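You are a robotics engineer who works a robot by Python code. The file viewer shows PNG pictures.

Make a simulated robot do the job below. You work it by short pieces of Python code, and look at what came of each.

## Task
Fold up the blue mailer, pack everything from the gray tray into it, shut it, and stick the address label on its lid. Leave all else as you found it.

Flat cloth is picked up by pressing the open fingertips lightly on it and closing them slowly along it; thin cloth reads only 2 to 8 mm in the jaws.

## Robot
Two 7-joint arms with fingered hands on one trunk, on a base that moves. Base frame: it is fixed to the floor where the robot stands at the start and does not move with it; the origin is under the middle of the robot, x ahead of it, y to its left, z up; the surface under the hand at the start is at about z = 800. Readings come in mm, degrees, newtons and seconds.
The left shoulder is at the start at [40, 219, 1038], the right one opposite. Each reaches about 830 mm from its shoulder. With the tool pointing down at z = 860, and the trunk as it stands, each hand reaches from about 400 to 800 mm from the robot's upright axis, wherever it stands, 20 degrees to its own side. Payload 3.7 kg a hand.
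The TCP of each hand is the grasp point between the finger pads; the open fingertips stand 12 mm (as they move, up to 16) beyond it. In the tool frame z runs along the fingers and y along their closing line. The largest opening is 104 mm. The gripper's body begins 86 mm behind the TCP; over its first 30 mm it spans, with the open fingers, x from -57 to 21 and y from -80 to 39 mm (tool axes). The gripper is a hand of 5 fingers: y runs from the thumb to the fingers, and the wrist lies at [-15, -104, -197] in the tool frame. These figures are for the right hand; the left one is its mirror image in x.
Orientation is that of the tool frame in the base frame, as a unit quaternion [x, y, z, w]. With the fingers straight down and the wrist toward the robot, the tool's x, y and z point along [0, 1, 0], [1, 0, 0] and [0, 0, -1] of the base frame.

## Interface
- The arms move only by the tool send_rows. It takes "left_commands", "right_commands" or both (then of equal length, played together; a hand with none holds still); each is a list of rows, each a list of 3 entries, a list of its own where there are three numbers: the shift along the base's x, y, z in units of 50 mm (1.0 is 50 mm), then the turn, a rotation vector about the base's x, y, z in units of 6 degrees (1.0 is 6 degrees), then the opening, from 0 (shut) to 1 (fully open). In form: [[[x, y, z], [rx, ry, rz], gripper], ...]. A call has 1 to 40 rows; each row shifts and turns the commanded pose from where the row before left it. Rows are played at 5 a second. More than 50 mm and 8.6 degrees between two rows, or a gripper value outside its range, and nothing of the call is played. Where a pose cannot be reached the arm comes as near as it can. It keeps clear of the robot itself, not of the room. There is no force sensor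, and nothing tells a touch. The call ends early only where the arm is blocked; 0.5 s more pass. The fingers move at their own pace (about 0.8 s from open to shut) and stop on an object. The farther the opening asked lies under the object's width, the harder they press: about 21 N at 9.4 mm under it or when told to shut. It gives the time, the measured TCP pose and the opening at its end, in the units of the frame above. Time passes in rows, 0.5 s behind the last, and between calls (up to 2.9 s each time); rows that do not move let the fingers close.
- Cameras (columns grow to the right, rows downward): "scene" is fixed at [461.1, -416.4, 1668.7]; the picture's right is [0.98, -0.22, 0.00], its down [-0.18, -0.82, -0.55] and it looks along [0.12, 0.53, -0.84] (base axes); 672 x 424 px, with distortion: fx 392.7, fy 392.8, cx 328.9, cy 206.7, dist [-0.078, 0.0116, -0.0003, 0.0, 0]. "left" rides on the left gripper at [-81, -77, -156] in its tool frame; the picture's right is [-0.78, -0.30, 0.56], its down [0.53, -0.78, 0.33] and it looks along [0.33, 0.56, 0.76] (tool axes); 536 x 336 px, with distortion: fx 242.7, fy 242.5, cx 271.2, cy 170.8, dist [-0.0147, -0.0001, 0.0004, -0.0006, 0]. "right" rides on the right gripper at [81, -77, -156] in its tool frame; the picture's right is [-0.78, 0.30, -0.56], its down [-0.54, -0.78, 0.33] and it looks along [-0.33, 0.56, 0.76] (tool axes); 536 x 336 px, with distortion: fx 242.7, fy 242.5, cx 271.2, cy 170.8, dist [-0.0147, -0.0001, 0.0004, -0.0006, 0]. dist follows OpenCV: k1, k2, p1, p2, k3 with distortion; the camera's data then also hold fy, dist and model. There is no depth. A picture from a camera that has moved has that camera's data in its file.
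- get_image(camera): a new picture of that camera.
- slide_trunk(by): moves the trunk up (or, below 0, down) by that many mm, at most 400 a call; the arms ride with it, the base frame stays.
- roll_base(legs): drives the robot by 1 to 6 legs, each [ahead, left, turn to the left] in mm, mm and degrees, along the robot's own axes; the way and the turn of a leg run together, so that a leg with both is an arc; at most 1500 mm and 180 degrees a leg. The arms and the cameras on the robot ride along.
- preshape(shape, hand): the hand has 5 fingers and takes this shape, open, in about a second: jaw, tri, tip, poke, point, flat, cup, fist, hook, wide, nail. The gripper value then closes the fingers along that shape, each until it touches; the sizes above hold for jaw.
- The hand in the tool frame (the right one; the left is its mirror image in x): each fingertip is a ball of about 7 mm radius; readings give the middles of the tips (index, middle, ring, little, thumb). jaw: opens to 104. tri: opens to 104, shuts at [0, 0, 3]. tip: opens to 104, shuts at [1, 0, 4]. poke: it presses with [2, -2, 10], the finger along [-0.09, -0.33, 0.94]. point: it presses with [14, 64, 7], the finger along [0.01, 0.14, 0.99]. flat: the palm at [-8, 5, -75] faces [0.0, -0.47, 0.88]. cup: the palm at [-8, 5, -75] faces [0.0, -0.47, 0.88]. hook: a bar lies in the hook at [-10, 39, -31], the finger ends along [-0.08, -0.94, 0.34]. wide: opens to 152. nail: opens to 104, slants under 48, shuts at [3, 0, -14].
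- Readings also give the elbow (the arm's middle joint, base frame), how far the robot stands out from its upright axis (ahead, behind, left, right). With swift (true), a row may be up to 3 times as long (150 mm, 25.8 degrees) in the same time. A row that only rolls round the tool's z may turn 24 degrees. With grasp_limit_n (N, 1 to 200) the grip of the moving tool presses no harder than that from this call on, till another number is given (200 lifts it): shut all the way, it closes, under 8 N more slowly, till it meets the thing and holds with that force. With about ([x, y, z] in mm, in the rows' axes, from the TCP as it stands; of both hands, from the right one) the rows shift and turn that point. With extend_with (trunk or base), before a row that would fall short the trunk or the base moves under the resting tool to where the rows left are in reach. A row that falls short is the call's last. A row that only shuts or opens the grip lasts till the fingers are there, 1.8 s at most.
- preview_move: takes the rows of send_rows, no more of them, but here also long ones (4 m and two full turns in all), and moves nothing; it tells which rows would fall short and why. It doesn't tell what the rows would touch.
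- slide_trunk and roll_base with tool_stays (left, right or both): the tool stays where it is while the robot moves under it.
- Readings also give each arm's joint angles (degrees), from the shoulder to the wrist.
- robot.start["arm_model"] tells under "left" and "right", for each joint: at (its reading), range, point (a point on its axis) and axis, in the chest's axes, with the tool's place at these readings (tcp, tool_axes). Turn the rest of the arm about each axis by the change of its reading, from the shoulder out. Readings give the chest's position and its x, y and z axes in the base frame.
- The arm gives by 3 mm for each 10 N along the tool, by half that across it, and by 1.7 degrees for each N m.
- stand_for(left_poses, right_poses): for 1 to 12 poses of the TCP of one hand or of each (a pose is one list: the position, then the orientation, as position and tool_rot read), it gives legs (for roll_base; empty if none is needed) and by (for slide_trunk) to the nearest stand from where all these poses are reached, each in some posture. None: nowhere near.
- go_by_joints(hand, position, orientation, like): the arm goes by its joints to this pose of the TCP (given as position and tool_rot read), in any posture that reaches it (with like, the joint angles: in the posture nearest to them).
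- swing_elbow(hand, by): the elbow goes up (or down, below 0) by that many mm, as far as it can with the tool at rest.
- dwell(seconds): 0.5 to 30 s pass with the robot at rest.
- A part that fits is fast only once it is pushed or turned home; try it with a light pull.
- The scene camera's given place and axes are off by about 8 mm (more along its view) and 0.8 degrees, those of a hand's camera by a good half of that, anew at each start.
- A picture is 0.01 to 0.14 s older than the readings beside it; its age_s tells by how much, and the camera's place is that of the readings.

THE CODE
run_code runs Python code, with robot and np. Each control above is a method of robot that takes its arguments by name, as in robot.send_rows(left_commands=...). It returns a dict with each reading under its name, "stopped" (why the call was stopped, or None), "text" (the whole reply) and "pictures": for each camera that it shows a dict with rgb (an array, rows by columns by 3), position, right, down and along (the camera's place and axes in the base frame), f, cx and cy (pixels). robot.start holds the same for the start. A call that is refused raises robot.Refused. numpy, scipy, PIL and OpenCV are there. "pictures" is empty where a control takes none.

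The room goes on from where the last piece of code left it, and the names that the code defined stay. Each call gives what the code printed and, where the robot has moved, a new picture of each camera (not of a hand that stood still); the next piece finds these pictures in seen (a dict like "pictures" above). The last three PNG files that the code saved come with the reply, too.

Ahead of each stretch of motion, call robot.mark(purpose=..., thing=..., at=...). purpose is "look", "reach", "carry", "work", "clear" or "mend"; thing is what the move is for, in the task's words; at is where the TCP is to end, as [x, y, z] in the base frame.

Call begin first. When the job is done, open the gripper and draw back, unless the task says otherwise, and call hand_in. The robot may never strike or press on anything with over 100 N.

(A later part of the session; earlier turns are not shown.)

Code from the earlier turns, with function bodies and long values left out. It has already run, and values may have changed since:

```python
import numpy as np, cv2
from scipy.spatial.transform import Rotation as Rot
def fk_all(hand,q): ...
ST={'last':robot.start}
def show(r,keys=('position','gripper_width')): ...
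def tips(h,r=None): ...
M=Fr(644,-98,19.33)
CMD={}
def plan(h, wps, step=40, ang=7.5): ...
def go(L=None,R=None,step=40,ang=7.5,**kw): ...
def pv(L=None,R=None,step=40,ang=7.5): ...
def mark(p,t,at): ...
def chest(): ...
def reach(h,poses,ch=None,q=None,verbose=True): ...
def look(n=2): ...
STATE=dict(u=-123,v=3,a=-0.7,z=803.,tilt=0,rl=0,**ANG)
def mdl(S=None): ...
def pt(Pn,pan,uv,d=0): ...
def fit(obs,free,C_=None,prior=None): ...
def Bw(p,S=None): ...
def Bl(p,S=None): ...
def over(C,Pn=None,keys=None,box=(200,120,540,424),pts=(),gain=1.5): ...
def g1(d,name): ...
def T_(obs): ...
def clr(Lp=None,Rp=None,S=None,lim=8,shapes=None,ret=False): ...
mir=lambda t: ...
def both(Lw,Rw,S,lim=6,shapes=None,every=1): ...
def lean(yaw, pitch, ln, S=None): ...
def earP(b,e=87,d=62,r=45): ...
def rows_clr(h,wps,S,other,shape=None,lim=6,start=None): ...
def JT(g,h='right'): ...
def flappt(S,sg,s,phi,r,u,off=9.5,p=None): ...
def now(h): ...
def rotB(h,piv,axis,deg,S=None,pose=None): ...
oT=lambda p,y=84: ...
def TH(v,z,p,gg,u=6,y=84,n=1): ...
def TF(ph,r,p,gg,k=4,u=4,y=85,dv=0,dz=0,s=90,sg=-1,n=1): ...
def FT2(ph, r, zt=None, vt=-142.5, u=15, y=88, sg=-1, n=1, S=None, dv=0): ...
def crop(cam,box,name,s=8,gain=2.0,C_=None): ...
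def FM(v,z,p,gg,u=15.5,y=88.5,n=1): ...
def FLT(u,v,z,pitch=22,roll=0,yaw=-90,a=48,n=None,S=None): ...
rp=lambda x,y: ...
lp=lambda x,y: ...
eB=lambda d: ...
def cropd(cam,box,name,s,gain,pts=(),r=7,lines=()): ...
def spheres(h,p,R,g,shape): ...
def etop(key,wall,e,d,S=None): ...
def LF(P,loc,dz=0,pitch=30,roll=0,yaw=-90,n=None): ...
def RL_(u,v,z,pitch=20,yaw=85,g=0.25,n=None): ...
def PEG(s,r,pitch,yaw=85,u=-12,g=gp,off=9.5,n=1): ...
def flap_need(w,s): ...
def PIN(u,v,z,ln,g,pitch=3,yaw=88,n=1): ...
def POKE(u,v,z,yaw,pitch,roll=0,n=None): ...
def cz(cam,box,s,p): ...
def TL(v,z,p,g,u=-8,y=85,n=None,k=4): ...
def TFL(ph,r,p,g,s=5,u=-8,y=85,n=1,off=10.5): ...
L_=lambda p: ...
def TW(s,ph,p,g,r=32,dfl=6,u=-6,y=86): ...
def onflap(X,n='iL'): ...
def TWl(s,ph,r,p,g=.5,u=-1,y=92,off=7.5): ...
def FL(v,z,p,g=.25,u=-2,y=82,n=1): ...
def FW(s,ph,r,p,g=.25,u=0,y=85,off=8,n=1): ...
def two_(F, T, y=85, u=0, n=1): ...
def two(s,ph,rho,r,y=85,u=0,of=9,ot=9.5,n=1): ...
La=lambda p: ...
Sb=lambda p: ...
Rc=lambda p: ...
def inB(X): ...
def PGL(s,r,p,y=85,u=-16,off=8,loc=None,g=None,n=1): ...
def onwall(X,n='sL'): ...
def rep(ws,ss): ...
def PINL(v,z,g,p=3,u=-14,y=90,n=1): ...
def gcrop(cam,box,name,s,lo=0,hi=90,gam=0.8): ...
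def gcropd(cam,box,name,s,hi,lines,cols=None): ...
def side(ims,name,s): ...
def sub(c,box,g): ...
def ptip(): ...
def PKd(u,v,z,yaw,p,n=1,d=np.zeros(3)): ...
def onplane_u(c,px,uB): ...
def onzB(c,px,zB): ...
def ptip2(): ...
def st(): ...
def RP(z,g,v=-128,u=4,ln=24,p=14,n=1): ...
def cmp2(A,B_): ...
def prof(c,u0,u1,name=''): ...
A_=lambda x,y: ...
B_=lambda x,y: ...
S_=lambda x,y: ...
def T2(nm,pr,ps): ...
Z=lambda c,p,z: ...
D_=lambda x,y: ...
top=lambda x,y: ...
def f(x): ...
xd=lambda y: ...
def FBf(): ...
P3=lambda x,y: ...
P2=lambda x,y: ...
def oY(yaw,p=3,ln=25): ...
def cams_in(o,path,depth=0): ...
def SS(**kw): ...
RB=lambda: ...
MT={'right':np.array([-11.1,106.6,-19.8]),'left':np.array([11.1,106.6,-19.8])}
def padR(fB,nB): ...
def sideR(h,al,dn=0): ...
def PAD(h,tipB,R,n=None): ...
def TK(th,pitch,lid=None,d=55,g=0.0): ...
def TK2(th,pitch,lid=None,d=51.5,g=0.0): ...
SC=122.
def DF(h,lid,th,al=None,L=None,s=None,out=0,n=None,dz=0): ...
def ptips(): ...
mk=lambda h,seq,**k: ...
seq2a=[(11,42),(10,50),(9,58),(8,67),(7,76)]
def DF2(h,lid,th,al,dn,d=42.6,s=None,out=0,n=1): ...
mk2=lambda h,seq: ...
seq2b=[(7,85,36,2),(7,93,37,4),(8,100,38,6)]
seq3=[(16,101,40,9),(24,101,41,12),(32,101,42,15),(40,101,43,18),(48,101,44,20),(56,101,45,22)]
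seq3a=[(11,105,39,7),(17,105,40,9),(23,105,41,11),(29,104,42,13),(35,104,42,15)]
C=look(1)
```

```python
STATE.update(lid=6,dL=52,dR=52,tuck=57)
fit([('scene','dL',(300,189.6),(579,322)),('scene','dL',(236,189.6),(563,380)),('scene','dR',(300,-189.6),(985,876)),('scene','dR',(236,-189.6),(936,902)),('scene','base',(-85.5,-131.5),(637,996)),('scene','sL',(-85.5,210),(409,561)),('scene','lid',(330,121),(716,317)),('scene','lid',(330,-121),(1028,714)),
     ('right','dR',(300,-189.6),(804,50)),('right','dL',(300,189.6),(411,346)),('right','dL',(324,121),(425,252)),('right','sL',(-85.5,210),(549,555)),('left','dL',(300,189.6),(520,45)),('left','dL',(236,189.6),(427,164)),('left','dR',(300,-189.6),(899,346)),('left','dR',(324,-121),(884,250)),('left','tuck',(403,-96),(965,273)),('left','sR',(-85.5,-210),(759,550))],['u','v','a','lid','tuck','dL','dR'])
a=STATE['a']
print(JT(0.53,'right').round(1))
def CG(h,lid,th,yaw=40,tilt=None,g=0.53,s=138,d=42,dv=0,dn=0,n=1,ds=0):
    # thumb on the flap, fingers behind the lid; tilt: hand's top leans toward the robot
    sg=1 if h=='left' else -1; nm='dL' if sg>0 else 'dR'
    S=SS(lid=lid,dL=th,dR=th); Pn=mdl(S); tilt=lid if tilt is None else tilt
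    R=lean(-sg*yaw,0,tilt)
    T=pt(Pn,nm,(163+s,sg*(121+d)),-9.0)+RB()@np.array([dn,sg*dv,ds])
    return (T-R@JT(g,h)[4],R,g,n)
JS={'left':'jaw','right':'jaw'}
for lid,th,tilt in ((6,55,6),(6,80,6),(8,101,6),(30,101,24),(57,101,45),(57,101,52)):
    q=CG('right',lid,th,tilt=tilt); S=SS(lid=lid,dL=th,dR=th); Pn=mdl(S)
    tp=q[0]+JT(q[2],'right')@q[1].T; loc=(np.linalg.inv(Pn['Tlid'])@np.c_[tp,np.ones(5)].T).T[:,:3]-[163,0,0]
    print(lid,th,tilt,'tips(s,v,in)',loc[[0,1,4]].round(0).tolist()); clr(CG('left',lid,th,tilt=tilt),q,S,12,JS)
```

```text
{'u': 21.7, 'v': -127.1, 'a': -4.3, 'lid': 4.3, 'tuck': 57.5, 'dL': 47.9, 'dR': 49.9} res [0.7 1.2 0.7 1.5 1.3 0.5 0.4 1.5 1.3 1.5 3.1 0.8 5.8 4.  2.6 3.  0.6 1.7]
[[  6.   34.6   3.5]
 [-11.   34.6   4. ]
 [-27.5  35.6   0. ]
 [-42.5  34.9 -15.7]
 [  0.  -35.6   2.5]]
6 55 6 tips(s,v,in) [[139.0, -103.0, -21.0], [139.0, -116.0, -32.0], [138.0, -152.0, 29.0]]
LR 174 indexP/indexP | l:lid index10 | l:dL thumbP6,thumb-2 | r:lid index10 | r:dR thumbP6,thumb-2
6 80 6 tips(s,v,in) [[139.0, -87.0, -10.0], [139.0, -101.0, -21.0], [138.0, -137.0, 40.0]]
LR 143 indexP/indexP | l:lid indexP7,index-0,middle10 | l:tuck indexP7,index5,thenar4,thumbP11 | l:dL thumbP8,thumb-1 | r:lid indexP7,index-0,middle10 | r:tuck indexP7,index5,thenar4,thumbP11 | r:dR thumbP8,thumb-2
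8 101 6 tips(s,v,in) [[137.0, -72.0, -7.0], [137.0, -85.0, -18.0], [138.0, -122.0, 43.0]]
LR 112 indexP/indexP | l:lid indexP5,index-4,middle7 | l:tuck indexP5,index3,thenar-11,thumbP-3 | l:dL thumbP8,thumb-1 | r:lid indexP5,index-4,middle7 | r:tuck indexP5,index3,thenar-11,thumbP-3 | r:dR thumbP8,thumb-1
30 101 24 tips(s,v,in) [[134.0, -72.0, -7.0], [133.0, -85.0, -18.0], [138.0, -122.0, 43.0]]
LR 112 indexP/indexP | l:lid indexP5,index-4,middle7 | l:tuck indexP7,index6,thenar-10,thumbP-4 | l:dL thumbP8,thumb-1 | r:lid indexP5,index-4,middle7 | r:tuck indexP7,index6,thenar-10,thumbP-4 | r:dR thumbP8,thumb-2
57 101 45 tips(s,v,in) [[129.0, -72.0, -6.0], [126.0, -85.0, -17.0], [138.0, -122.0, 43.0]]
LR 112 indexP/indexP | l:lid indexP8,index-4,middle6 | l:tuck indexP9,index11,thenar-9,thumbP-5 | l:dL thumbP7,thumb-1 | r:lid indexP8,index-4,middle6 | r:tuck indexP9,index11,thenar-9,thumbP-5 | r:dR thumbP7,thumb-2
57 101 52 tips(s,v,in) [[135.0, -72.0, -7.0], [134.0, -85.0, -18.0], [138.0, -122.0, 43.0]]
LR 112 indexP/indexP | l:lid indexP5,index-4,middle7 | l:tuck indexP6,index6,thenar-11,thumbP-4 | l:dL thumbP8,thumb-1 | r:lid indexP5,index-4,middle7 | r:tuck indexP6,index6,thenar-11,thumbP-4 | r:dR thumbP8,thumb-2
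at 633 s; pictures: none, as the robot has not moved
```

```python
from scipy.optimize import brentq
def CG(h,lid,th,yaw=35,pitch=20,lag=0,g=0.5,s=128,d=42,dv=0,dn=0,n=1,ds=0):
    sg=1 if h=='left' else -1; nm='dL' if sg>0 else 'dR'
    S=SS(lid=lid,dL=th,dR=th); Pn=mdl(S)
    R=lean(-sg*yaw,pitch,lid-2.5-lag)
    T=pt(Pn,nm,(163+s,sg*(121+d)),-9.0)+RB()@np.array([dn,sg*dv,ds])
    return (T-R@JT(g,h)[4],R,g,n)
def lidloc(q,h,S):
    Pn=mdl(S); tp=q[0]+JT(q[2],h)@q[1].T
    return (np.linalg.inv(Pn['Tlid'])@np.c_[tp,np.ones(5)].T).T[:,:3]-[163,0,0]
S=SS(lid=8,dL=101,dR=101)
for yaw in (15,25,35,45):
  for pitch in (10,20,30):
    for lag in (0,12):
        try: g=brentq(lambda g:lidloc(CG('right',8,101,yaw,pitch,lag,g),'right',S)[:2,2].max()+7,0.2,1)
        except Exception as e: continue
        q=CG('right',8,101,yaw,pitch,lag,g); o=clr(None,q,S,12,JS,True)
        print(yaw,pitch,lag,round(g,2),lidloc(q,'right',S)[:2].round(0).tolist(),o)
```

```text
15 10 0 0.37 [[136.0, -102.0, -7.0], [136.0, -119.0, -11.0]] ['LR 193 index/cam', 'r:lid indexP4,index-3,middle1,ring11', 'r:tuck indexP4,index3,thenar-4', 'r:dR middle4,thumbP3,thumb-1']
15 10 12 0.37 [[126.0, -102.0, -7.0], [125.0, -119.0, -11.0]] ['LR 207 index/cam', 'r:lid indexP9,index-3,middle1,ring12', 'r:tuck indexP10,thenar-7,thumbP7', 'r:dR middle4,thumbP2,thumb-1']
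15 20 0 0.4 [[146.0, -102.0, -7.0], [146.0, -119.0, -12.0]] ['LR 189 index/cam', 'r:lid indexP9,index-4,middle1,ring11', 'r:tuck indexP7,index-3,middle8,thenar4,palm11', 'r:dR middle4,ring12,thumbP3,thumb-1']
15 20 12 0.37 [[135.0, -103.0, -7.0], [134.0, -119.0, -11.0]] ['LR 202 index/cam', 'r:lid indexP5,index-3,middle1,ring12', 'r:tuck indexP5,index5,thenar-2', 'r:dR index12,middle4,thumbP3,thumb-1']
15 30 0 0.44 [[158.0, -102.0, -7.0], [157.0, -119.0, -12.0]] ['LR 178 thumb/cam', 'r:lid index-5,middle1,ring11', 'r:tuck indexP12,index-4,middle4,palm9', 'r:dR index12,middle4,ring11,thumbP4,thumb-1']
15 30 12 0.39 [[145.0, -103.0, -7.0], [144.0, -120.0, -11.0]] ['LR 197 index/cam', 'r:lid indexP8,index-3,middle1,ring12', 'r:tuck indexP6,index-1,middle9,thenar5', 'r:dR index11,middle4,thumbP4,thumb-1']
25 10 0 0.42 [[137.0, -92.0, -7.0], [137.0, -107.0, -14.0]] ['LR 205 index/cam', 'r:lid indexP4,index-3,middle4,ring11', 'r:tuck indexP4,index2,thenar-4', 'r:dR thumbP4,thumb-1']
25 10 12 0.41 [[127.0, -92.0, -7.0], [125.0, -108.0, -14.0]] ['LR 218 index/index', 'r:lid indexP8,index-3,middle4,ring11', 'r:tuck indexP9,index12,thenar-5,thumbP7', 'r:dR middle12,thumbP3,thumb-1']
25 20 0 0.44 [[148.0, -92.0, -7.0], [148.0, -107.0, -14.0]] ['LR 204 thumb/cam', 'r:lid indexP10,index-4,middle4,ring10', 'r:tuck indexP8,index-3,middle9,thenar5,palm12', 'r:dR thumbP5,thumb-1']
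25 20 12 0.41 [[137.0, -93.0, -7.0], [135.0, -109.0, -14.0]] ['LR 218 index/cam', 'r:lid indexP5,index-4,middle4,ring11', 'r:tuck indexP5,index4,thenar0', 'r:dR middle11,thumbP5,thumb-1']
25 30 0 0.49 [[160.0, -92.0, -7.0], [160.0, -107.0, -14.0]] ['LR 197 thumb/cam', 'r:lid index-5,middle4,ring10', 'r:tuck index-3,middle5,palm11', 'r:dR thumbP7,thumb-1']
25 30 12 0.43 [[147.0, -94.0, -7.0], [145.0, -110.0, -14.0]] ['LR 216 index/cam', 'r:lid indexP10,index-4,middle4,ring11', 'r:tuck indexP8,index-2,middle11,thenar8', 'r:dR middle11,thumbP6,thumb-1']
35 10 0 0.49 [[138.0, -80.0, -7.0], [138.0, -93.0, -17.0]] ['LR 209 index/index', 'r:lid indexP3,index-3,middle6', 'r:tuck indexP3,index0,thenar-5,thumbP11', 'r:dR thumbP5,thumb-1']
35 10 12 0.48 [[128.0, -80.0, -7.0], [125.0, -94.0, -17.0]] ['LR 209 index/index', 'r:lid indexP7,index-3,middle6', 'r:tuck indexP8,index10,thenar-5,thumbP6', 'r:dR thumbP4,thumb-1']
35 20 0 0.52 [[151.0, -80.0, -7.0], [150.0, -93.0, -17.0]] ['LR 211 index/index', 'r:lid index-5,middle6', 'r:tuck indexP9,index-3,middle10,thenar4', 'r:dR thumbP7,thumb-1']
35 20 12 0.48 [[139.0, -82.0, -7.0], [137.0, -96.0, -17.0]] ['LR 211 index/index', 'r:lid indexP5,index-3,middle6', 'r:tuck indexP5,index2,thenar1', 'r:dR thumbP6,thumb-1']
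35 30 0 0.57 [[164.0, -80.0, -7.0], [164.0, -93.0, -17.0]] ['LR 213 index/index', 'r:lid index-3,middle6', 'r:tuck index-3,middle8', 'r:dR thumbP8,thumb-1']
35 30 12 0.5 [[151.0, -84.0, -7.0], [148.0, -97.0, -17.0]] ['LR 214 index/index', 'r:lid index-4,middle6', 'r:tuck indexP10,index-1,middle12,thenar10', 'r:dR thumbP8,thumb-1']
45 10 0 0.6 [[140.0, -63.0, -7.0], [140.0, -75.0, -19.0]] ['LR 197 index/index', 'r:lid indexP4,index-3,middle9', 'r:tuck indexP2,index-2,thenar-8,thumbP8', 'r:dR thumbP5,thumb-1']
45 10 12 0.58 [[130.0, -65.0, -7.0], [127.0, -77.0, -19.0]] ['LR 197 index/index', 'r:lid indexP5,index-4,middle8', 'r:tuck indexP6,index7,thenar-7,thumbP4', 'r:dR thumbP4,thumb-1']
45 20 0 0.64 [[155.0, -63.0, -7.0], [154.0, -75.0, -19.0]] ['LR 199 index/index', 'r:lid index-5,middle9', 'r:tuck indexP11,index-4,middle11,thenar1', 'r:dR thumbP7,thumb-1']
45 20 12 0.58 [[143.0, -68.0, -7.0], [140.0, -79.0, -19.0]] ['LR 201 index/index', 'r:lid indexP7,index-4,middle8', 'r:tuck indexP6,index1,thenar1,thumbP12', 'r:dR thumbP7,thumb-1']
45 30 0 0.7 [[171.0, -63.0, -7.0], [170.0, -75.0, -19.0]] ['LR 203 index/index', 'r:lid index-2,middle9', 'r:tuck index-2,middle10,thenar10', 'r:dR thumbP8,thumb-1']
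45 30 12 0.59 [[156.0, -70.0, -7.0], [153.0, -82.0, -19.0]] ['LR 205 index/index', 'r:lid index-4,middle8', 'r:tuck index-2,thenar9', 'r:dR thumbP9,thumb-1']
at 633 s; pictures: none, as the robot has not moved
```

```python
YW,PT,SG=30,24,126
S=SS(lid=8,dL=101,dR=101)
gC=brentq(lambda g:lidloc(CG('right',8,101,YW,PT,8,g,SG),'right',S)[:2,2].max()+7,0.2,1); print(gC)
def CC(h,lid,th,lag=8,g=None,**k): return CG(h,lid,th,YW,PT,lag,gC if g is None else g,SG,**k)
print(lidloc(CC('right',8,101),'right',S).round(0)); clr(CC('left',8,101),CC('right',8,101),S,12,JS)
def appr(h):
    sg=1 if h=='left' else -1
    q1=CC(h,4.3,49,dv=22,ds=52,dn=2,g=0.6); q2=CC(h,4.3,49,dv=7,ds=0,dn=2)
    from scipy.spatial.transform import Slerp
    Rm_=Slerp([0,1],Rot.from_matrix([CMD[h][1],q1[1]]))(0.6).as_matrix()
    return [(Bw([-30,sg*170,255]),Rm_,0.7),q1[:3],q2[:3]]
for h in ('right','left'):
    print(h); rows_clr(h,appr(h),STATE,CMD['left' if h=='right' else 'right'],shape='jaw',lim=14)
sq=[(5,60),(5,71),(6,82),(7,93),(8,103)]
dn_=[(15,103),(22,103),(29,103),(36,102),(43,102),(50,101),(57,101)]
m3=lambda h,seq,**k:[CC(h,l,t,**k) for l,t in seq]
pv(L=appr('left')+m3('left',sq+dn_),R=appr('right')+m3('right',sq+dn_),step=48,ang=8.2)
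clr(CC('left',57,101),CC('right',57,101),SS(lid=57,dL=101,dR=101),14,JS)
```

```text
0.4588807702839959
[[ 144.  -88.   -7.]
 [ 142. -102.  -16.]
 [ 145. -117.  -24.]
 [ 159. -133.  -27.]
 [ 126. -122.   43.]]
LR 161 index/index | l:lid indexP7,index-3,middle5 | l:tuck indexP5,index-1,thenar5 | l:dL thumbP6,thumb-1 | r:lid indexP7,index-3,middle5 | r:tuck indexP5,index-1,thenar5 | r:dR thumbP6,thumb-2
right
0 
1 
2 
3 
4 
5 
6 
7 
8 
9 
10 
11 
12 r:dR thumb14
13 r:dR thumbP4,thumb4
left
0 
1 
2 
3 
4 
5 
6 
7 
8 
9 
10 
11 
12 l:dL thumb12
13 l:dL thumbP2,thumb2
26 right hand would fall short: row 3, 4, 5, 6, 7 (row 3: joint 3, 7 at its end (1 is at the shoulder); short by 17.0 mm and 6.0 degrees; another posture of the arm reaches the last pose; with extend_with the robot looks for a place from which the rows are in reach)
left fingertips at the last pose, as now bent (base frame): [[656.0, -163.0, 1031.0], [667.0, -145.0, 1047.0], [662.0, -122.0, 1048.0], [646.0, -94.0, 1042.0], [619.0, -175.0, 996.0]]
right fingertips at the last pose, as now bent (base frame): [[688.0, -276.0, 1031.0], [709.0, -286.0, 1042.0], [713.0, -309.0, 1050.0], [715.0, -340.0, 1040.0], [649.0, -285.0, 996.0]]
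LR 161 index/index | l:lid indexP7,index-3,middle5,ring13 | l:tuck indexP5,index-1,middle13,thenar5 | l:dL thumbP6,thumb-1 | r:lid indexP7,index-3,middle5,ring13 | r:tuck indexP5,index-1,middle13,thenar5 | r:dR thumbP6,thumb-2
at 633 s; pictures: scene
```

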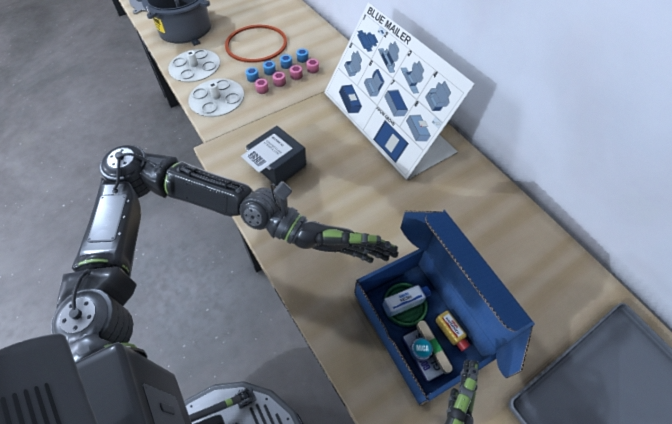

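```python
def jpath(h,q1,n,g,q0=None):
    c0,Cc=chest(); q0=np.array(ST['last'][h+'_joint angles']) if q0 is None else q0
    x0,R0,_,_=fk_all(h,q0); dp=CMD[h][0]-(Cc@x0+c0); out=[]
    for s in np.linspace(0,1,n+1)[1:]:
        x,R,_,_=fk_all(h,q0+(np.array(q1)-q0)*s); out.append((Cc@x+c0+dp*(1-s),Cc@R,g,1))
    return out
A=appr('right')
o=reach('right',[(A[0][0],A[0][1]),(A[1][0],A[1][1]),(A[2][0],A[2][1])],q=[100,45,-95,105,80,-35,70])
o_=reach('left',[(p[0],p[1]) for p in appr('left')])
JP=jpath('right',o[0][0],10,0.7)
for p in JP: print(Bl(p[0]).round(0),end=' ')
print()
wpR=JP+A[1:]
rows_clr('right',wpR,STATE,CMD['left'],shape='jaw',lim=25)
pv(R=wpR+m3('right',sq+dn_),step=48,ang=8.2)
```

```text
right [-21, -294, 1058]  [98, 59, -72, 97, 101, -54, 38] ok 0 0 elb [-358, -588, 1064] wr [-134, -441, 1183]
right [102, -294, 1070]  [100, 35, -68, 68, 84, -62, 7] ok 0 0 elb [-267, -499, 1086] wr [-34, -384, 1223]
right [97, -282, 1016]  [91, 37, -65, 76, 77, -60, 11] ok 0 0 elb [-269, -508, 1046] wr [-39, -372, 1169]
left [5, 45, 1058]  [94, 55, -68, 91, 104, -57, 31] ok 0 0 elb [-301, 360, 1057] wr [-85, 206, 1183]
left [127, 25, 1070]  [98, 31, -65, 61, 86, -63, 0] ok 0 0 elb [-223, 256, 1084] wr [6, 136, 1223]
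left [120, 14, 1016]  [90, 33, -62, 70, 79, -60, 4] ok 0 0 elb [-225, 267, 1043] wr [-1, 125, 1169]
[ -84. -108.  196.] [ -58. -117.  206.] [ -36. -127.  215.] [ -20. -137.  223.] [  -9. -146.  228.] [  -3. -154.  233.] [  -3. -160.  237.] [  -8. -165.  242.] [ -17. -168.  247.] [ -30. -170.  255.] 
0 
1 
2 r:dR middleP24,middle24
3 r:dR middleP16,middle11,ringP20,ring14,little23
4 r:dR index22,middle6,ring-0,little13
5 r:dR index17,middle3,ring-4,little18
6 r:dR index19,middle8,ring9
7 r:dR index23,middle14,ring16
8 r:dR middle20,ring21
9 
10 
11 
12 r:tuck index24
13 
14 
15 
16 r:dR thumb14
17 r:lid indexP22,index17 | r:tuck indexP24,index21 | r:dR index17,thenar21,thumbP4,thumb4
30 every row is in reach
right fingertips at the last pose, as now bent (base frame): [[688.0, -276.0, 1031.0], [709.0, -286.0, 1042.0], [713.0, -309.0, 1049.0], [715.0, -340.0, 1040.0], [649.0, -285.0, 995.0]]
at 633 s; pictures: scene
```

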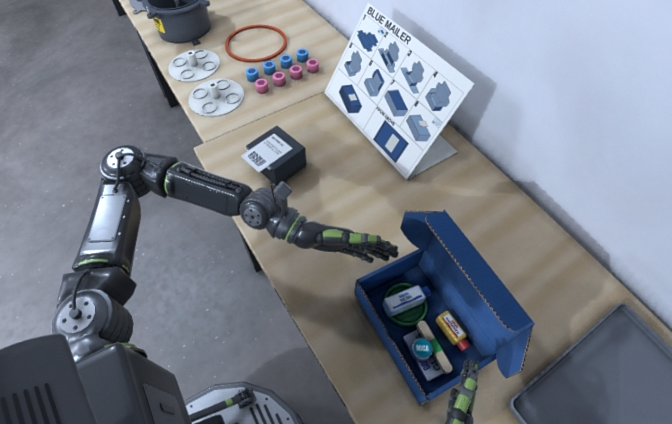

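```python
p0=CMD['right'][0].copy(); p1=A[0][0]
JP2=[(p0+(p1-p0)*(i+1)/10+RB()@np.array([18*np.sin(np.pi*(i+1)/10),0,0]),q[1],0.7,1) for i,q in enumerate(JP)]
wpR=JP2+A[1:]
rows_clr('right',wpR,STATE,CMD['left'],shape='jaw',lim=25)
AL=appr('left'); wpL=[(*AL[0],10)]+AL[1:]
pv(L=wpL+m3('left',sq+dn_),R=wpR+m3('right',sq+dn_),step=48,ang=8.2)
print(len(plan('left',wpL,step=48,ang=8.2)),len(plan('right',wpR,step=48,ang=8.2)))
```

```text
0 
1 
2 
3 
4 
5 
6 
7 r:dR ring23
8 r:dR ring24
9 
10 
11 
12 r:tuck index24
13 
14 
15 
16 r:dR thumb14
17 r:lid indexP22,index17 | r:tuck indexP24,index21 | r:dR index17,thenar21,thumbP4,thumb4
30 every row is in reach
left fingertips at the last pose, as now bent (base frame): [[657.0, -164.0, 1031.0], [668.0, -146.0, 1046.0], [663.0, -122.0, 1048.0], [646.0, -94.0, 1042.0], [619.0, -176.0, 996.0]]
right fingertips at the last pose, as now bent (base frame): [[688.0, -276.0, 1031.0], [709.0, -286.0, 1042.0], [713.0, -309.0, 1049.0], [715.0, -341.0, 1040.0], [649.0, -286.0, 995.0]]
17 18
at 633 s; pictures: scene
```

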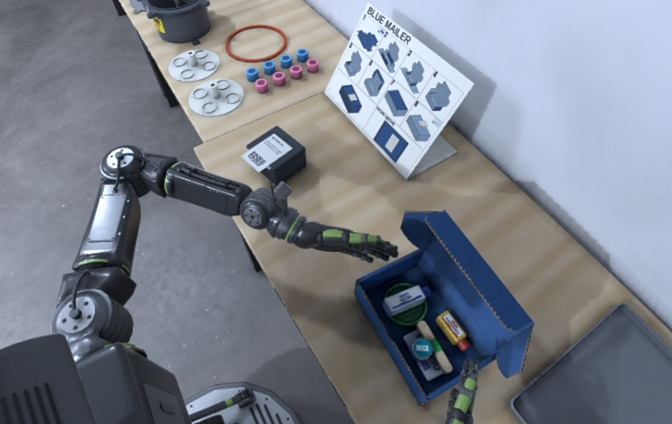

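```python
mark('mend','blue mailer lid',A[2][0])
try:
    r=robot.preshape(shape='jaw',hand='both'); show(r)
except robot.Refused as e:
    print('refused',e)
    for h in ('left','right'): r=robot.preshape(shape='jaw',hand=h); show(r)
CMD['left'][2]=CMD['right'][2]=1.0
q1={h:CC(h,4.3,49,dv=20,ds=52,dn=4) for h in ('left','right')}; q2={h:CC(h,4.3,49,dv=9,dn=2) for h in ('left','right')}
wpR=[(p[0],p[1],0.6,1) for p in JP2]+[(*q1['right'][:3],5),(*q2['right'][:3],3)]
wpL=[(AL[0][0],AL[0][1],0.6,10),(*q1['left'][:3],5),(*q2['left'][:3],3)]
rows_clr('right',wpR,STATE,CMD['left'],shape='jaw',lim=14)
print(len(plan('left',wpL,step=48,ang=8.2)),len(plan('right',wpR,step=48,ang=8.2)))
pv(L=wpL,R=wpR,step=48,ang=8.2)
```

```text
refused no such shape or hand
t 634.1 stopped None base [154.4, -376.4, 17.1] chest [153.8, -373.2, 1033.6]
  left M [-85.9 -19.2 987.2] w 97.3 jaw q [90, 70, -92, 120, 116, -15, 65]
  right M [ -98.  -216.9  986.7] w 0.0 flat q [124, 66, -132, 124, 35, 1, 154]
t 635.3 stopped None base [154.3, -376.4, 17.1] chest [153.8, -373.2, 1033.6]
  left M [-85.9 -19.2 987.2] w 101.6 jaw q [90, 70, -92, 120, 116, -15, 65]
  right M [ -98.  -216.9  986.8] w 99.2 jaw q [124, 66, -132, 124, 35, 1, 154]
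0 
1 
2 
3 
4 
5 
6 
7 
8 
9 
10 
11 
12 
13 
14 
15 
16 
17 r:dR thumb11
18 r:dR thumbP5,thumb5
18 19
19 every row is in reach
left fingertips at the last pose, as now bent (base frame): [[804.0, -62.0, 1031.0], [810.0, -46.0, 1030.0], [814.0, -29.0, 1033.0], [809.0, -12.0, 1050.0], [698.0, -29.0, 995.0]]
right fingertips at the last pose, as now bent (base frame): [[865.0, -291.0, 1032.0], [880.0, -300.0, 1031.0], [892.0, -312.0, 1036.0], [898.0, -331.0, 1053.0], [788.0, -361.0, 995.0]]
at 635 s; pictures: scene, right, left
```

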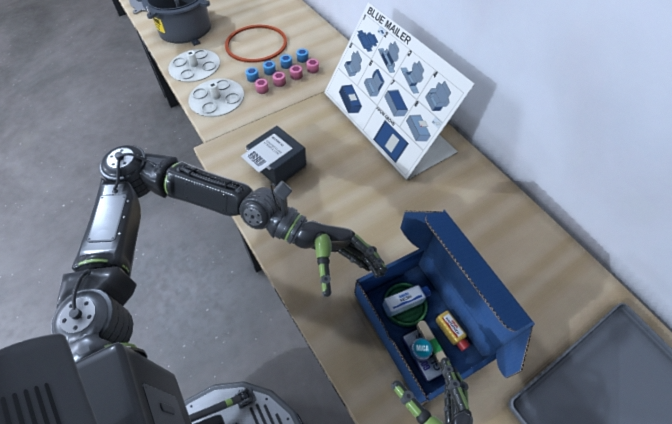

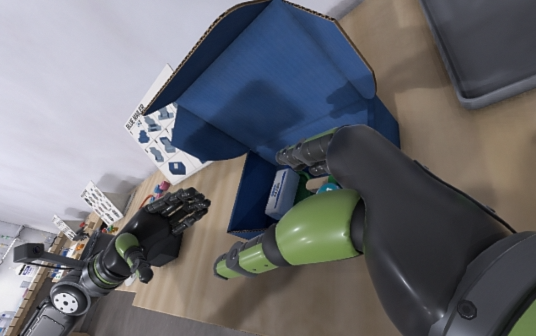

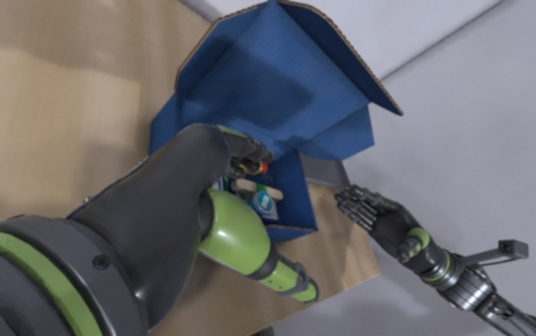

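```python
wpL=[(AL[0][0],AL[0][1],0.6,11),(*q1['left'][:3],5)]
r=go(L=wpL,R=wpR[:-1],step=48,ang=8.2)
def jtips(S=None):
    S=S or STATE; Ti=np.linalg.inv(mdl(S)['Tlid'])
    for h in ('left','right'):
        tp=M.l(tips(h)); loc=(Ti@np.c_[tp,np.ones(5)].T).T[:,:3]-[163,0,0]
        print(h,'lid(s,v,in)',loc[[0,1,4]].round(1).tolist(),'tool y',np.array(ST['last'][h+'_fingertips'])[:,1])
jtips()
C=look(1); over(C,box=(240,120,580,424))
```

```text
t 639.7 stopped None base [154.3, -376.4, 17.1] chest [155.9, -372.7, 1036.5]
  left M [ 125.4   27.3 1068.3] w 48.4 jaw q [107, 34, -84, 64, 99, -54, 0]
  right M [  99.3 -293.9 1067. ] w 47.7 jaw q [122, 37, -111, 70, 114, -42, 4]
  err left [2.8 0.3 0.2] [ 0.5 -0.  -0.1] tips [[149.0, 6.3, 1074.7], [156.4, 18.9, 1074.3], [100.9, 43.2, 1055.5]]
  err right [ 1.1  0.7 -1.1] [ 0.1 -0.3  0.2] tips [[124.2, -276.4, 1073.8], [132.1, -291.7, 1072.3], [72.3, -306.4, 1053.5]]
left lid(s,v,in) [[195.3, 142.7, -34.3], [194.7, 155.7, -40.6], [177.7, 175.8, 17.2]] tool y [ 31.7  30.8  31.2  33.1 -31.8]
right lid(s,v,in) [[194.5, -141.1, -30.8], [192.7, -155.8, -39.9], [175.8, -175.0, 19.2]] tool y [ 30.5  30.8  31.8  33.2 -32.5]
at 640 s; pictures: scene, right, left, a.png, b.png, c.png
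```

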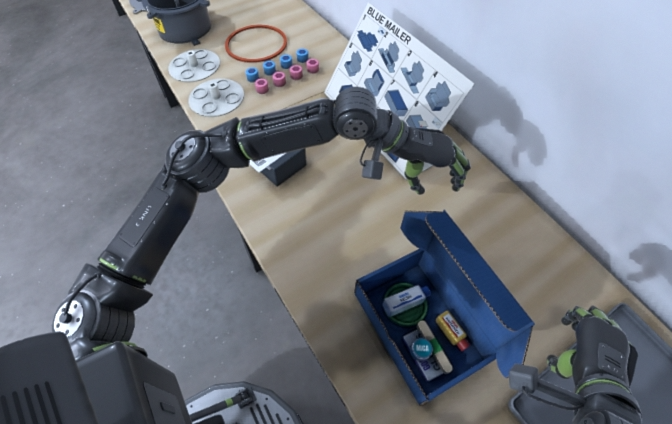

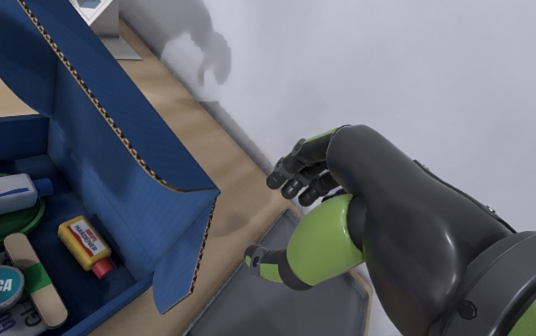

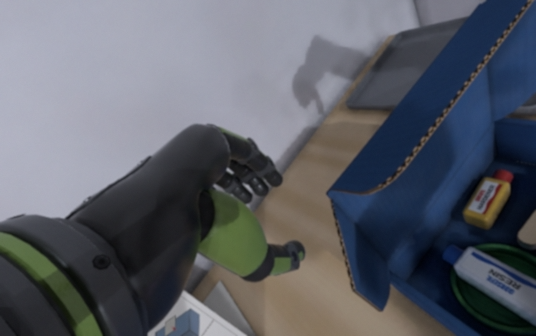

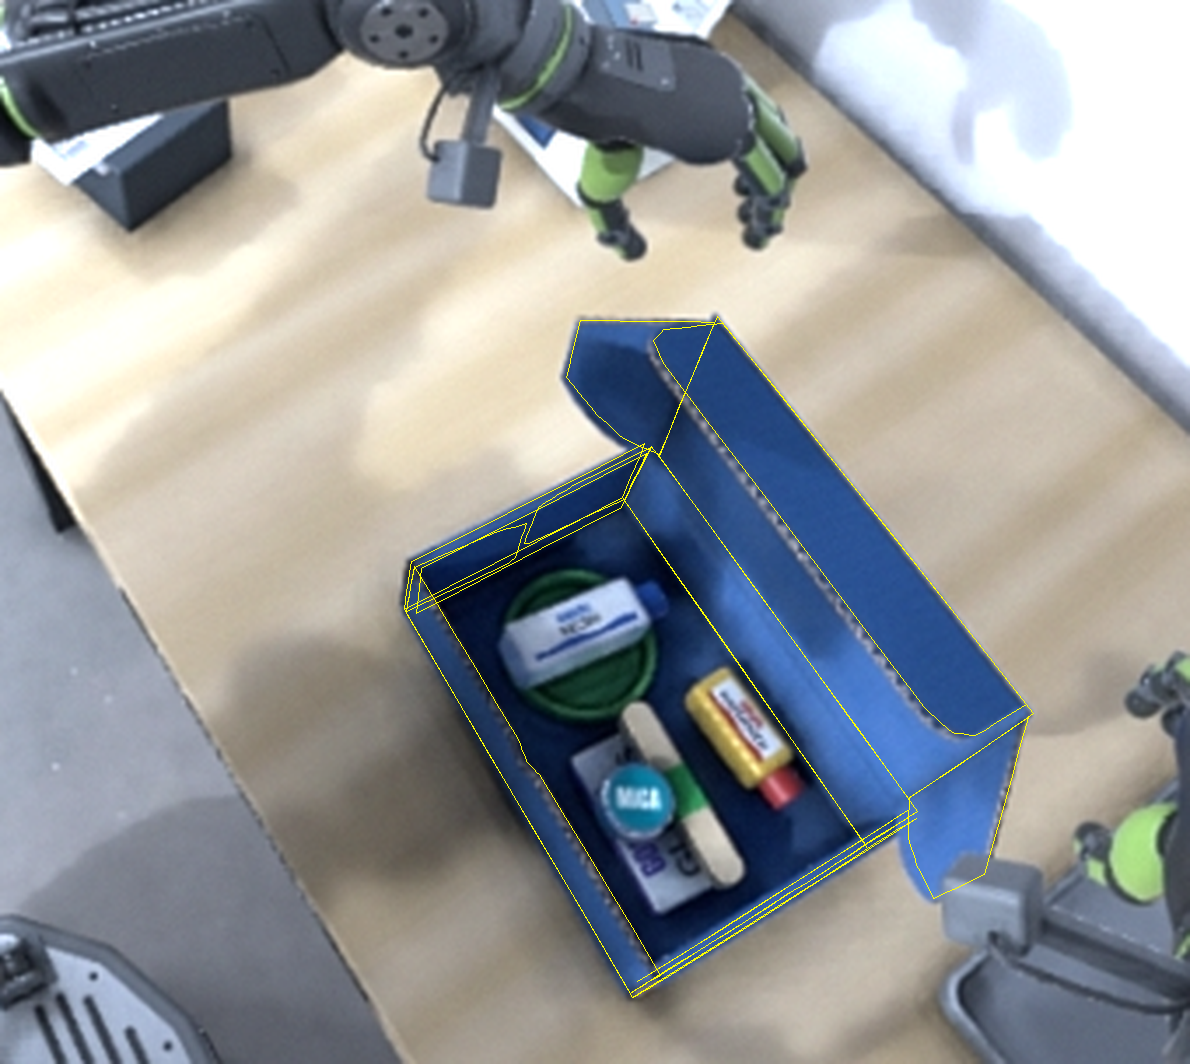

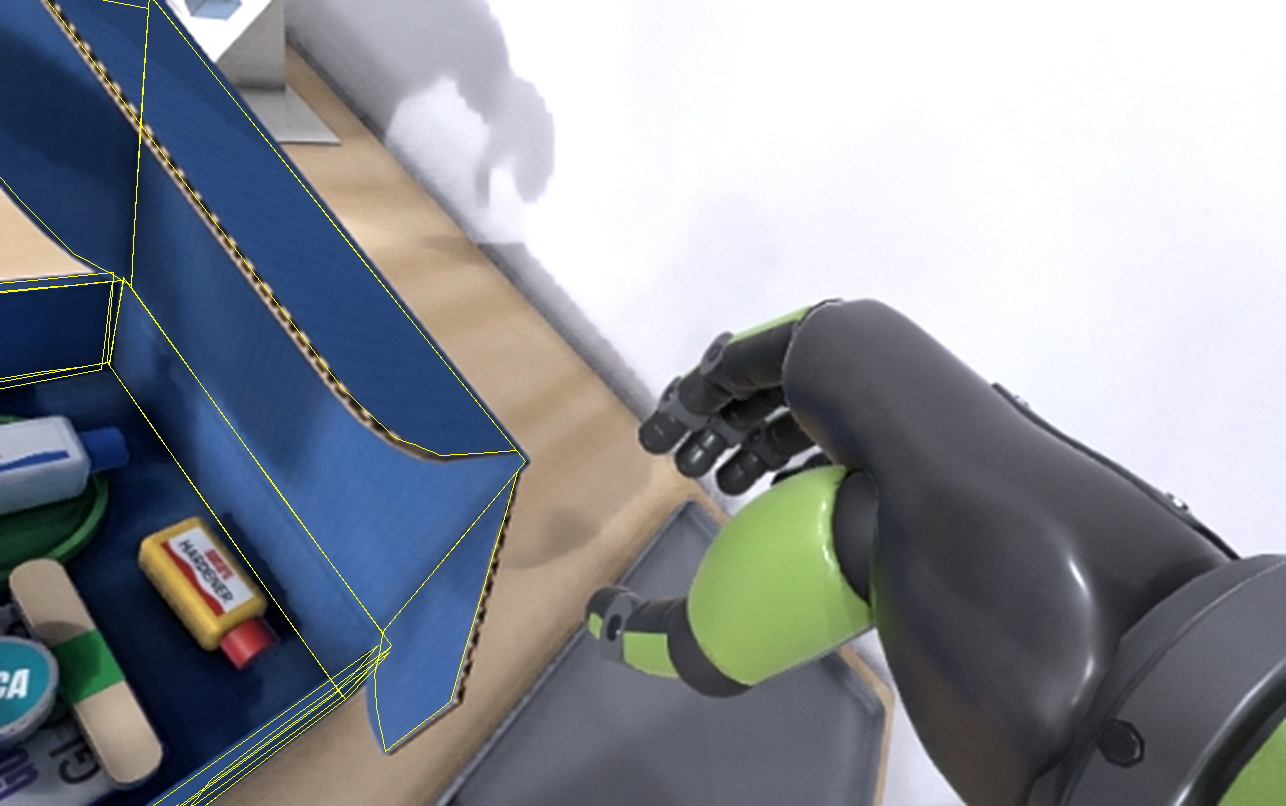

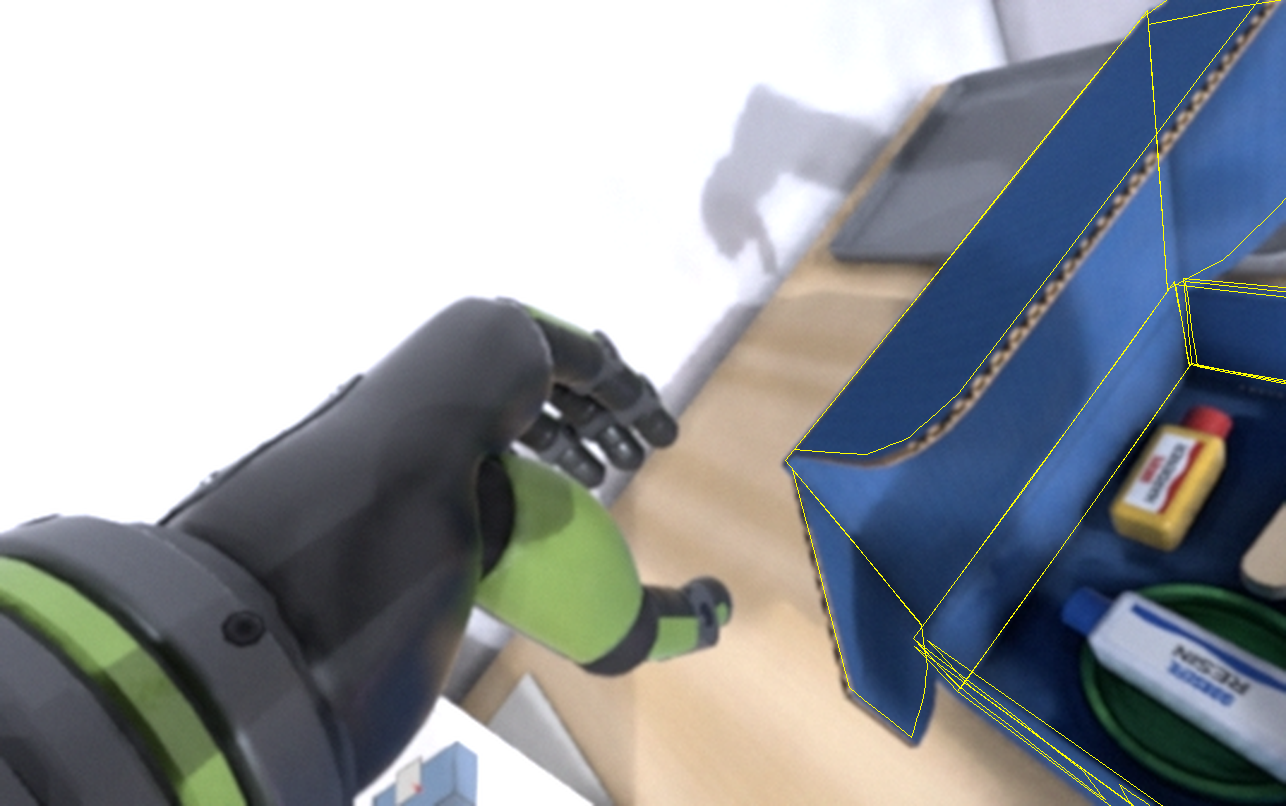

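```python
STATE['tuck']=60
mark('work','blue mailer side flaps',CC('right',8,103)[0])
r=go(L=[(*q2['left'][:3],3)]+m3('left',sq),R=[(*q2['right'][:3],3)]+m3('right',sq),step=48,ang=8.2)
S=SS(lid=9,dL=97,dR=97); jtips(S)
C=look(1); over(C,mdl(S),box=(240,120,580,424))
```

```text
t 641.8 stopped None base [154.4, -376.4, 17.1] chest [155.3, -371.5, 1038.5]
  left M [  87.8  -22.8 1012.4] w 48.8 jaw q [105, 39, -90, 85, 83, -43, 22]
  right M [  71.7 -238.1 1014.1] w 47.5 jaw q [127, 36, -124, 89, 94, -26, 32]
  err left [-0.8  2.7 -1.5] [ 0.4 -0.2 -0.1] tips [[110.9, -43.8, 1020.5], [118.3, -31.2, 1020.5], [64.5, -4.3, 997.3]]
  err right [-0.7 -0.6  0.2] [-0.  -0.2  0.4] tips [[96.1, -220.3, 1022.3], [104.1, -235.6, 1021.4], [46.1, -252.5, 999.5]]
left lid(s,v,in) [[141.8, 89.8, -9.9], [141.1, 102.9, -16.2], [124.4, 125.6, 41.7]] tool y [ 31.7  30.8  31.2  33.1 -33.2]
right lid(s,v,in) [[143.8, -87.4, -8.7], [141.9, -102.0, -17.7], [126.5, -123.2, 41.0]] tool y [ 30.5  30.8  31.8  33.2 -32.7]
at 642 s; pictures: scene, right, left, a.png, b.png, c.png
```

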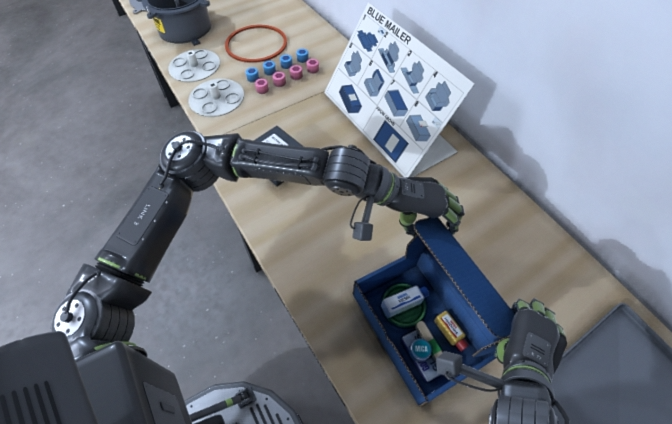

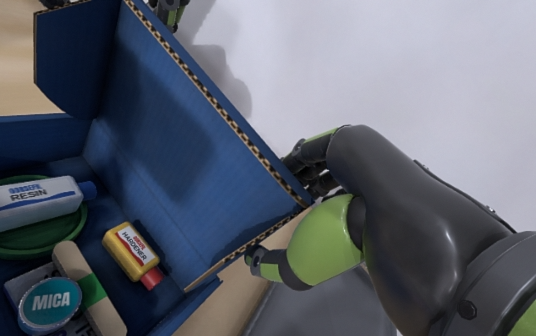

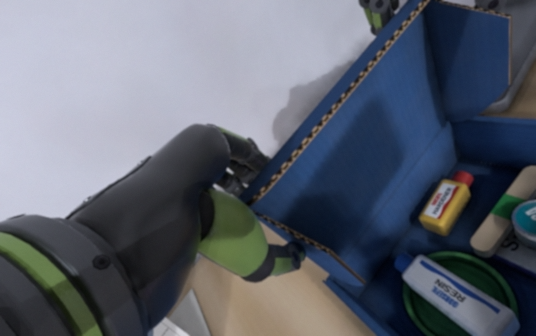

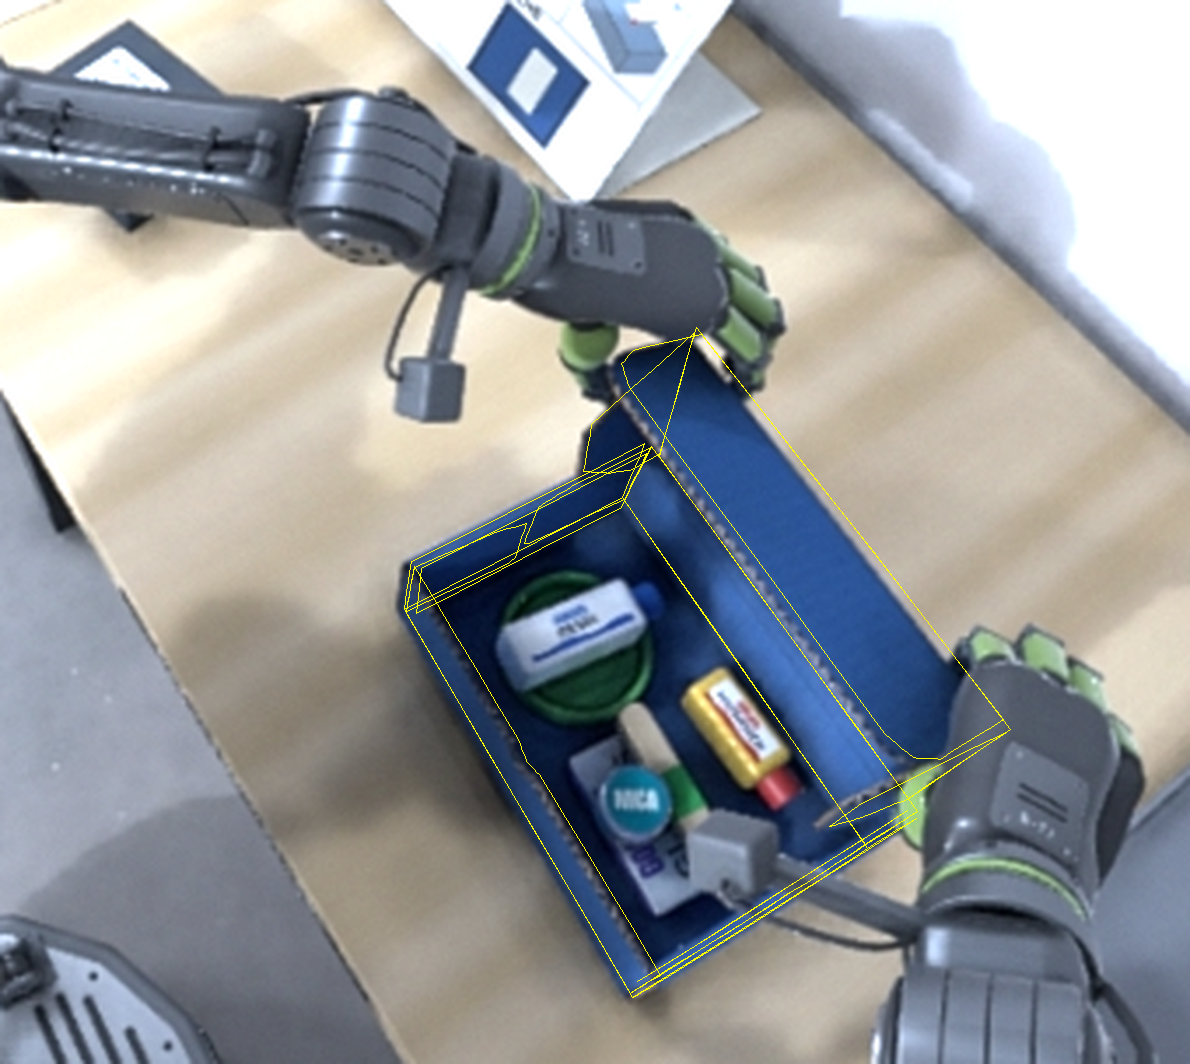

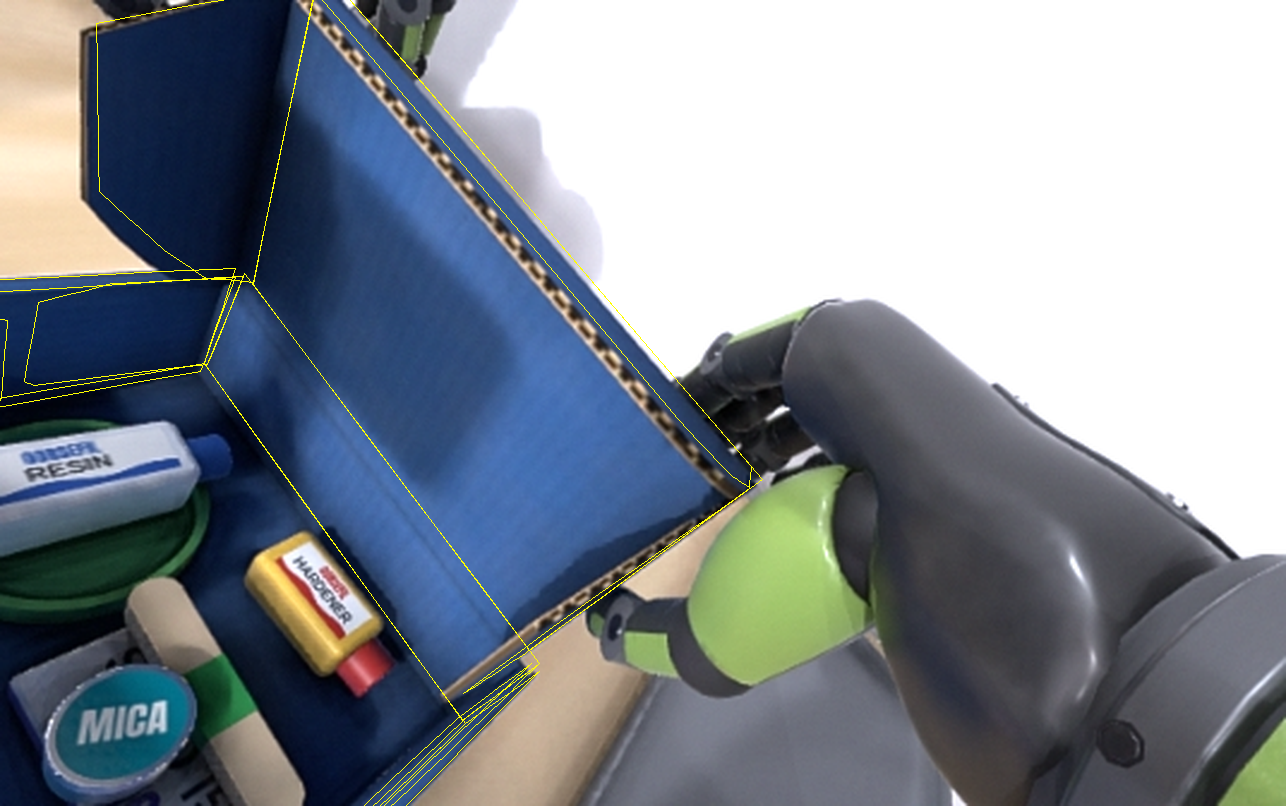

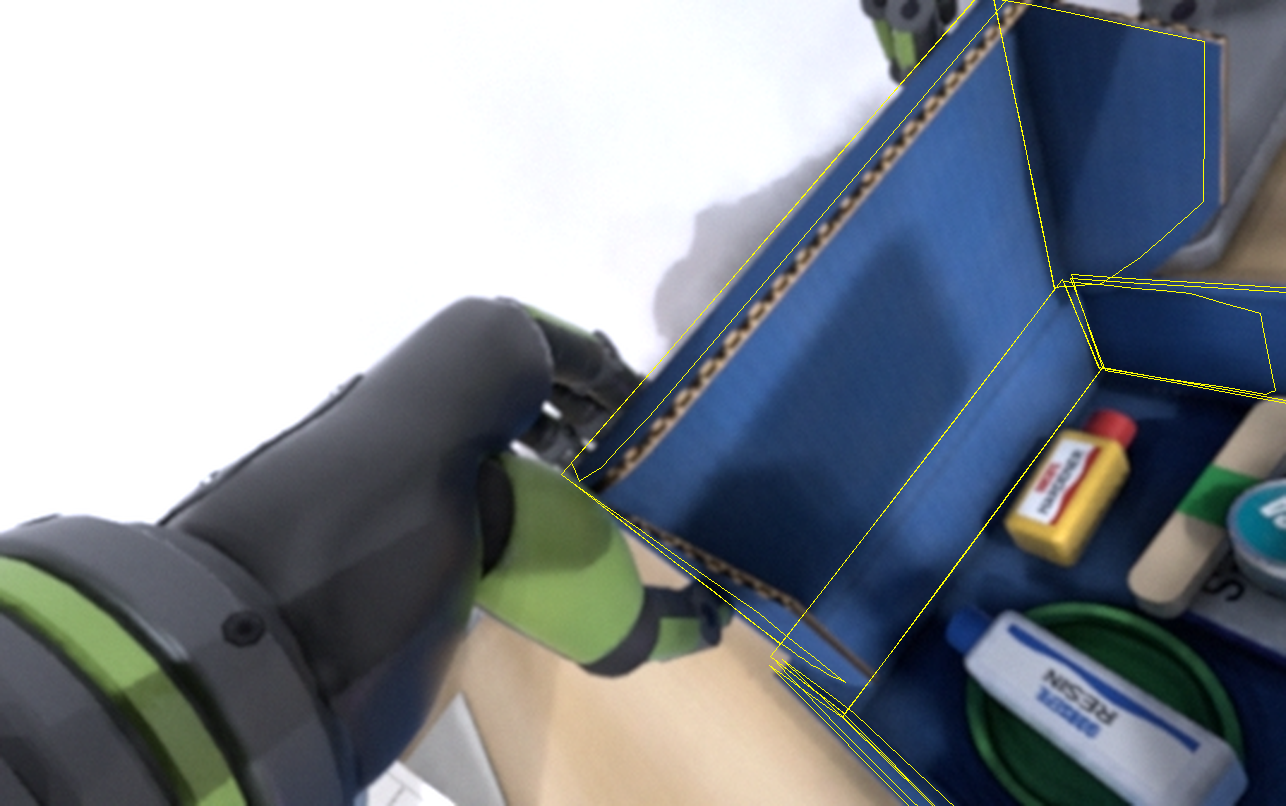

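```python
STATE['u']-=1.5
mark('work','blue mailer lid',CC('right',57,101)[0])
d1=[(13,102),(19,102),(25,102),(31,102),(37,101)]
r=go(L=m3('left',d1),R=m3('right',d1),step=48,ang=8.2)
S=SS(lid=38,dL=99,dR=99); jtips(S)
C=look(1); over(C,mdl(S),box=(240,120,580,424))
```

```text
t 644.1 stopped None base [154.3, -376.4, 17.1] chest [153.9, -373.1, 1035.0]
  left M [ 26.2 -16.6 982.3] w 48.5 jaw q [86, 54, -84, 118, 14, -37, 63]
  right M [  11.1 -234.   983.1] w 48.3 jaw q [105, 54, -107, 121, 3, -41, 84]
  err left [ 0.7  2.8 -0.1] [ 0.4 -0.1 -0. ] tips [[41.5, -38.3, 1000.8], [48.8, -24.4, 1004.4], [12.4, -1.2, 957.7]]
  err right [2.  0.4 0.7] [-0.2 -0.3  0.2] tips [[30.0, -215.2, 1001.9], [35.9, -231.0, 1005.1], [-5.5, -245.5, 957.0]]
left lid(s,v,in) [[142.8, 90.1, -10.6], [142.1, 104.5, -17.7], [126.2, 124.9, 40.4]] tool y [ 31.6  30.8  31.2  33.1 -32. ]
right lid(s,v,in) [[142.6, -87.1, -12.8], [141.1, -102.5, -20.4], [125.2, -120.0, 40.3]] tool y [ 31.9  30.8  31.8  33.2 -32.8]
at 644 s; pictures: scene, right, left, a.png, b.png, c.png
```

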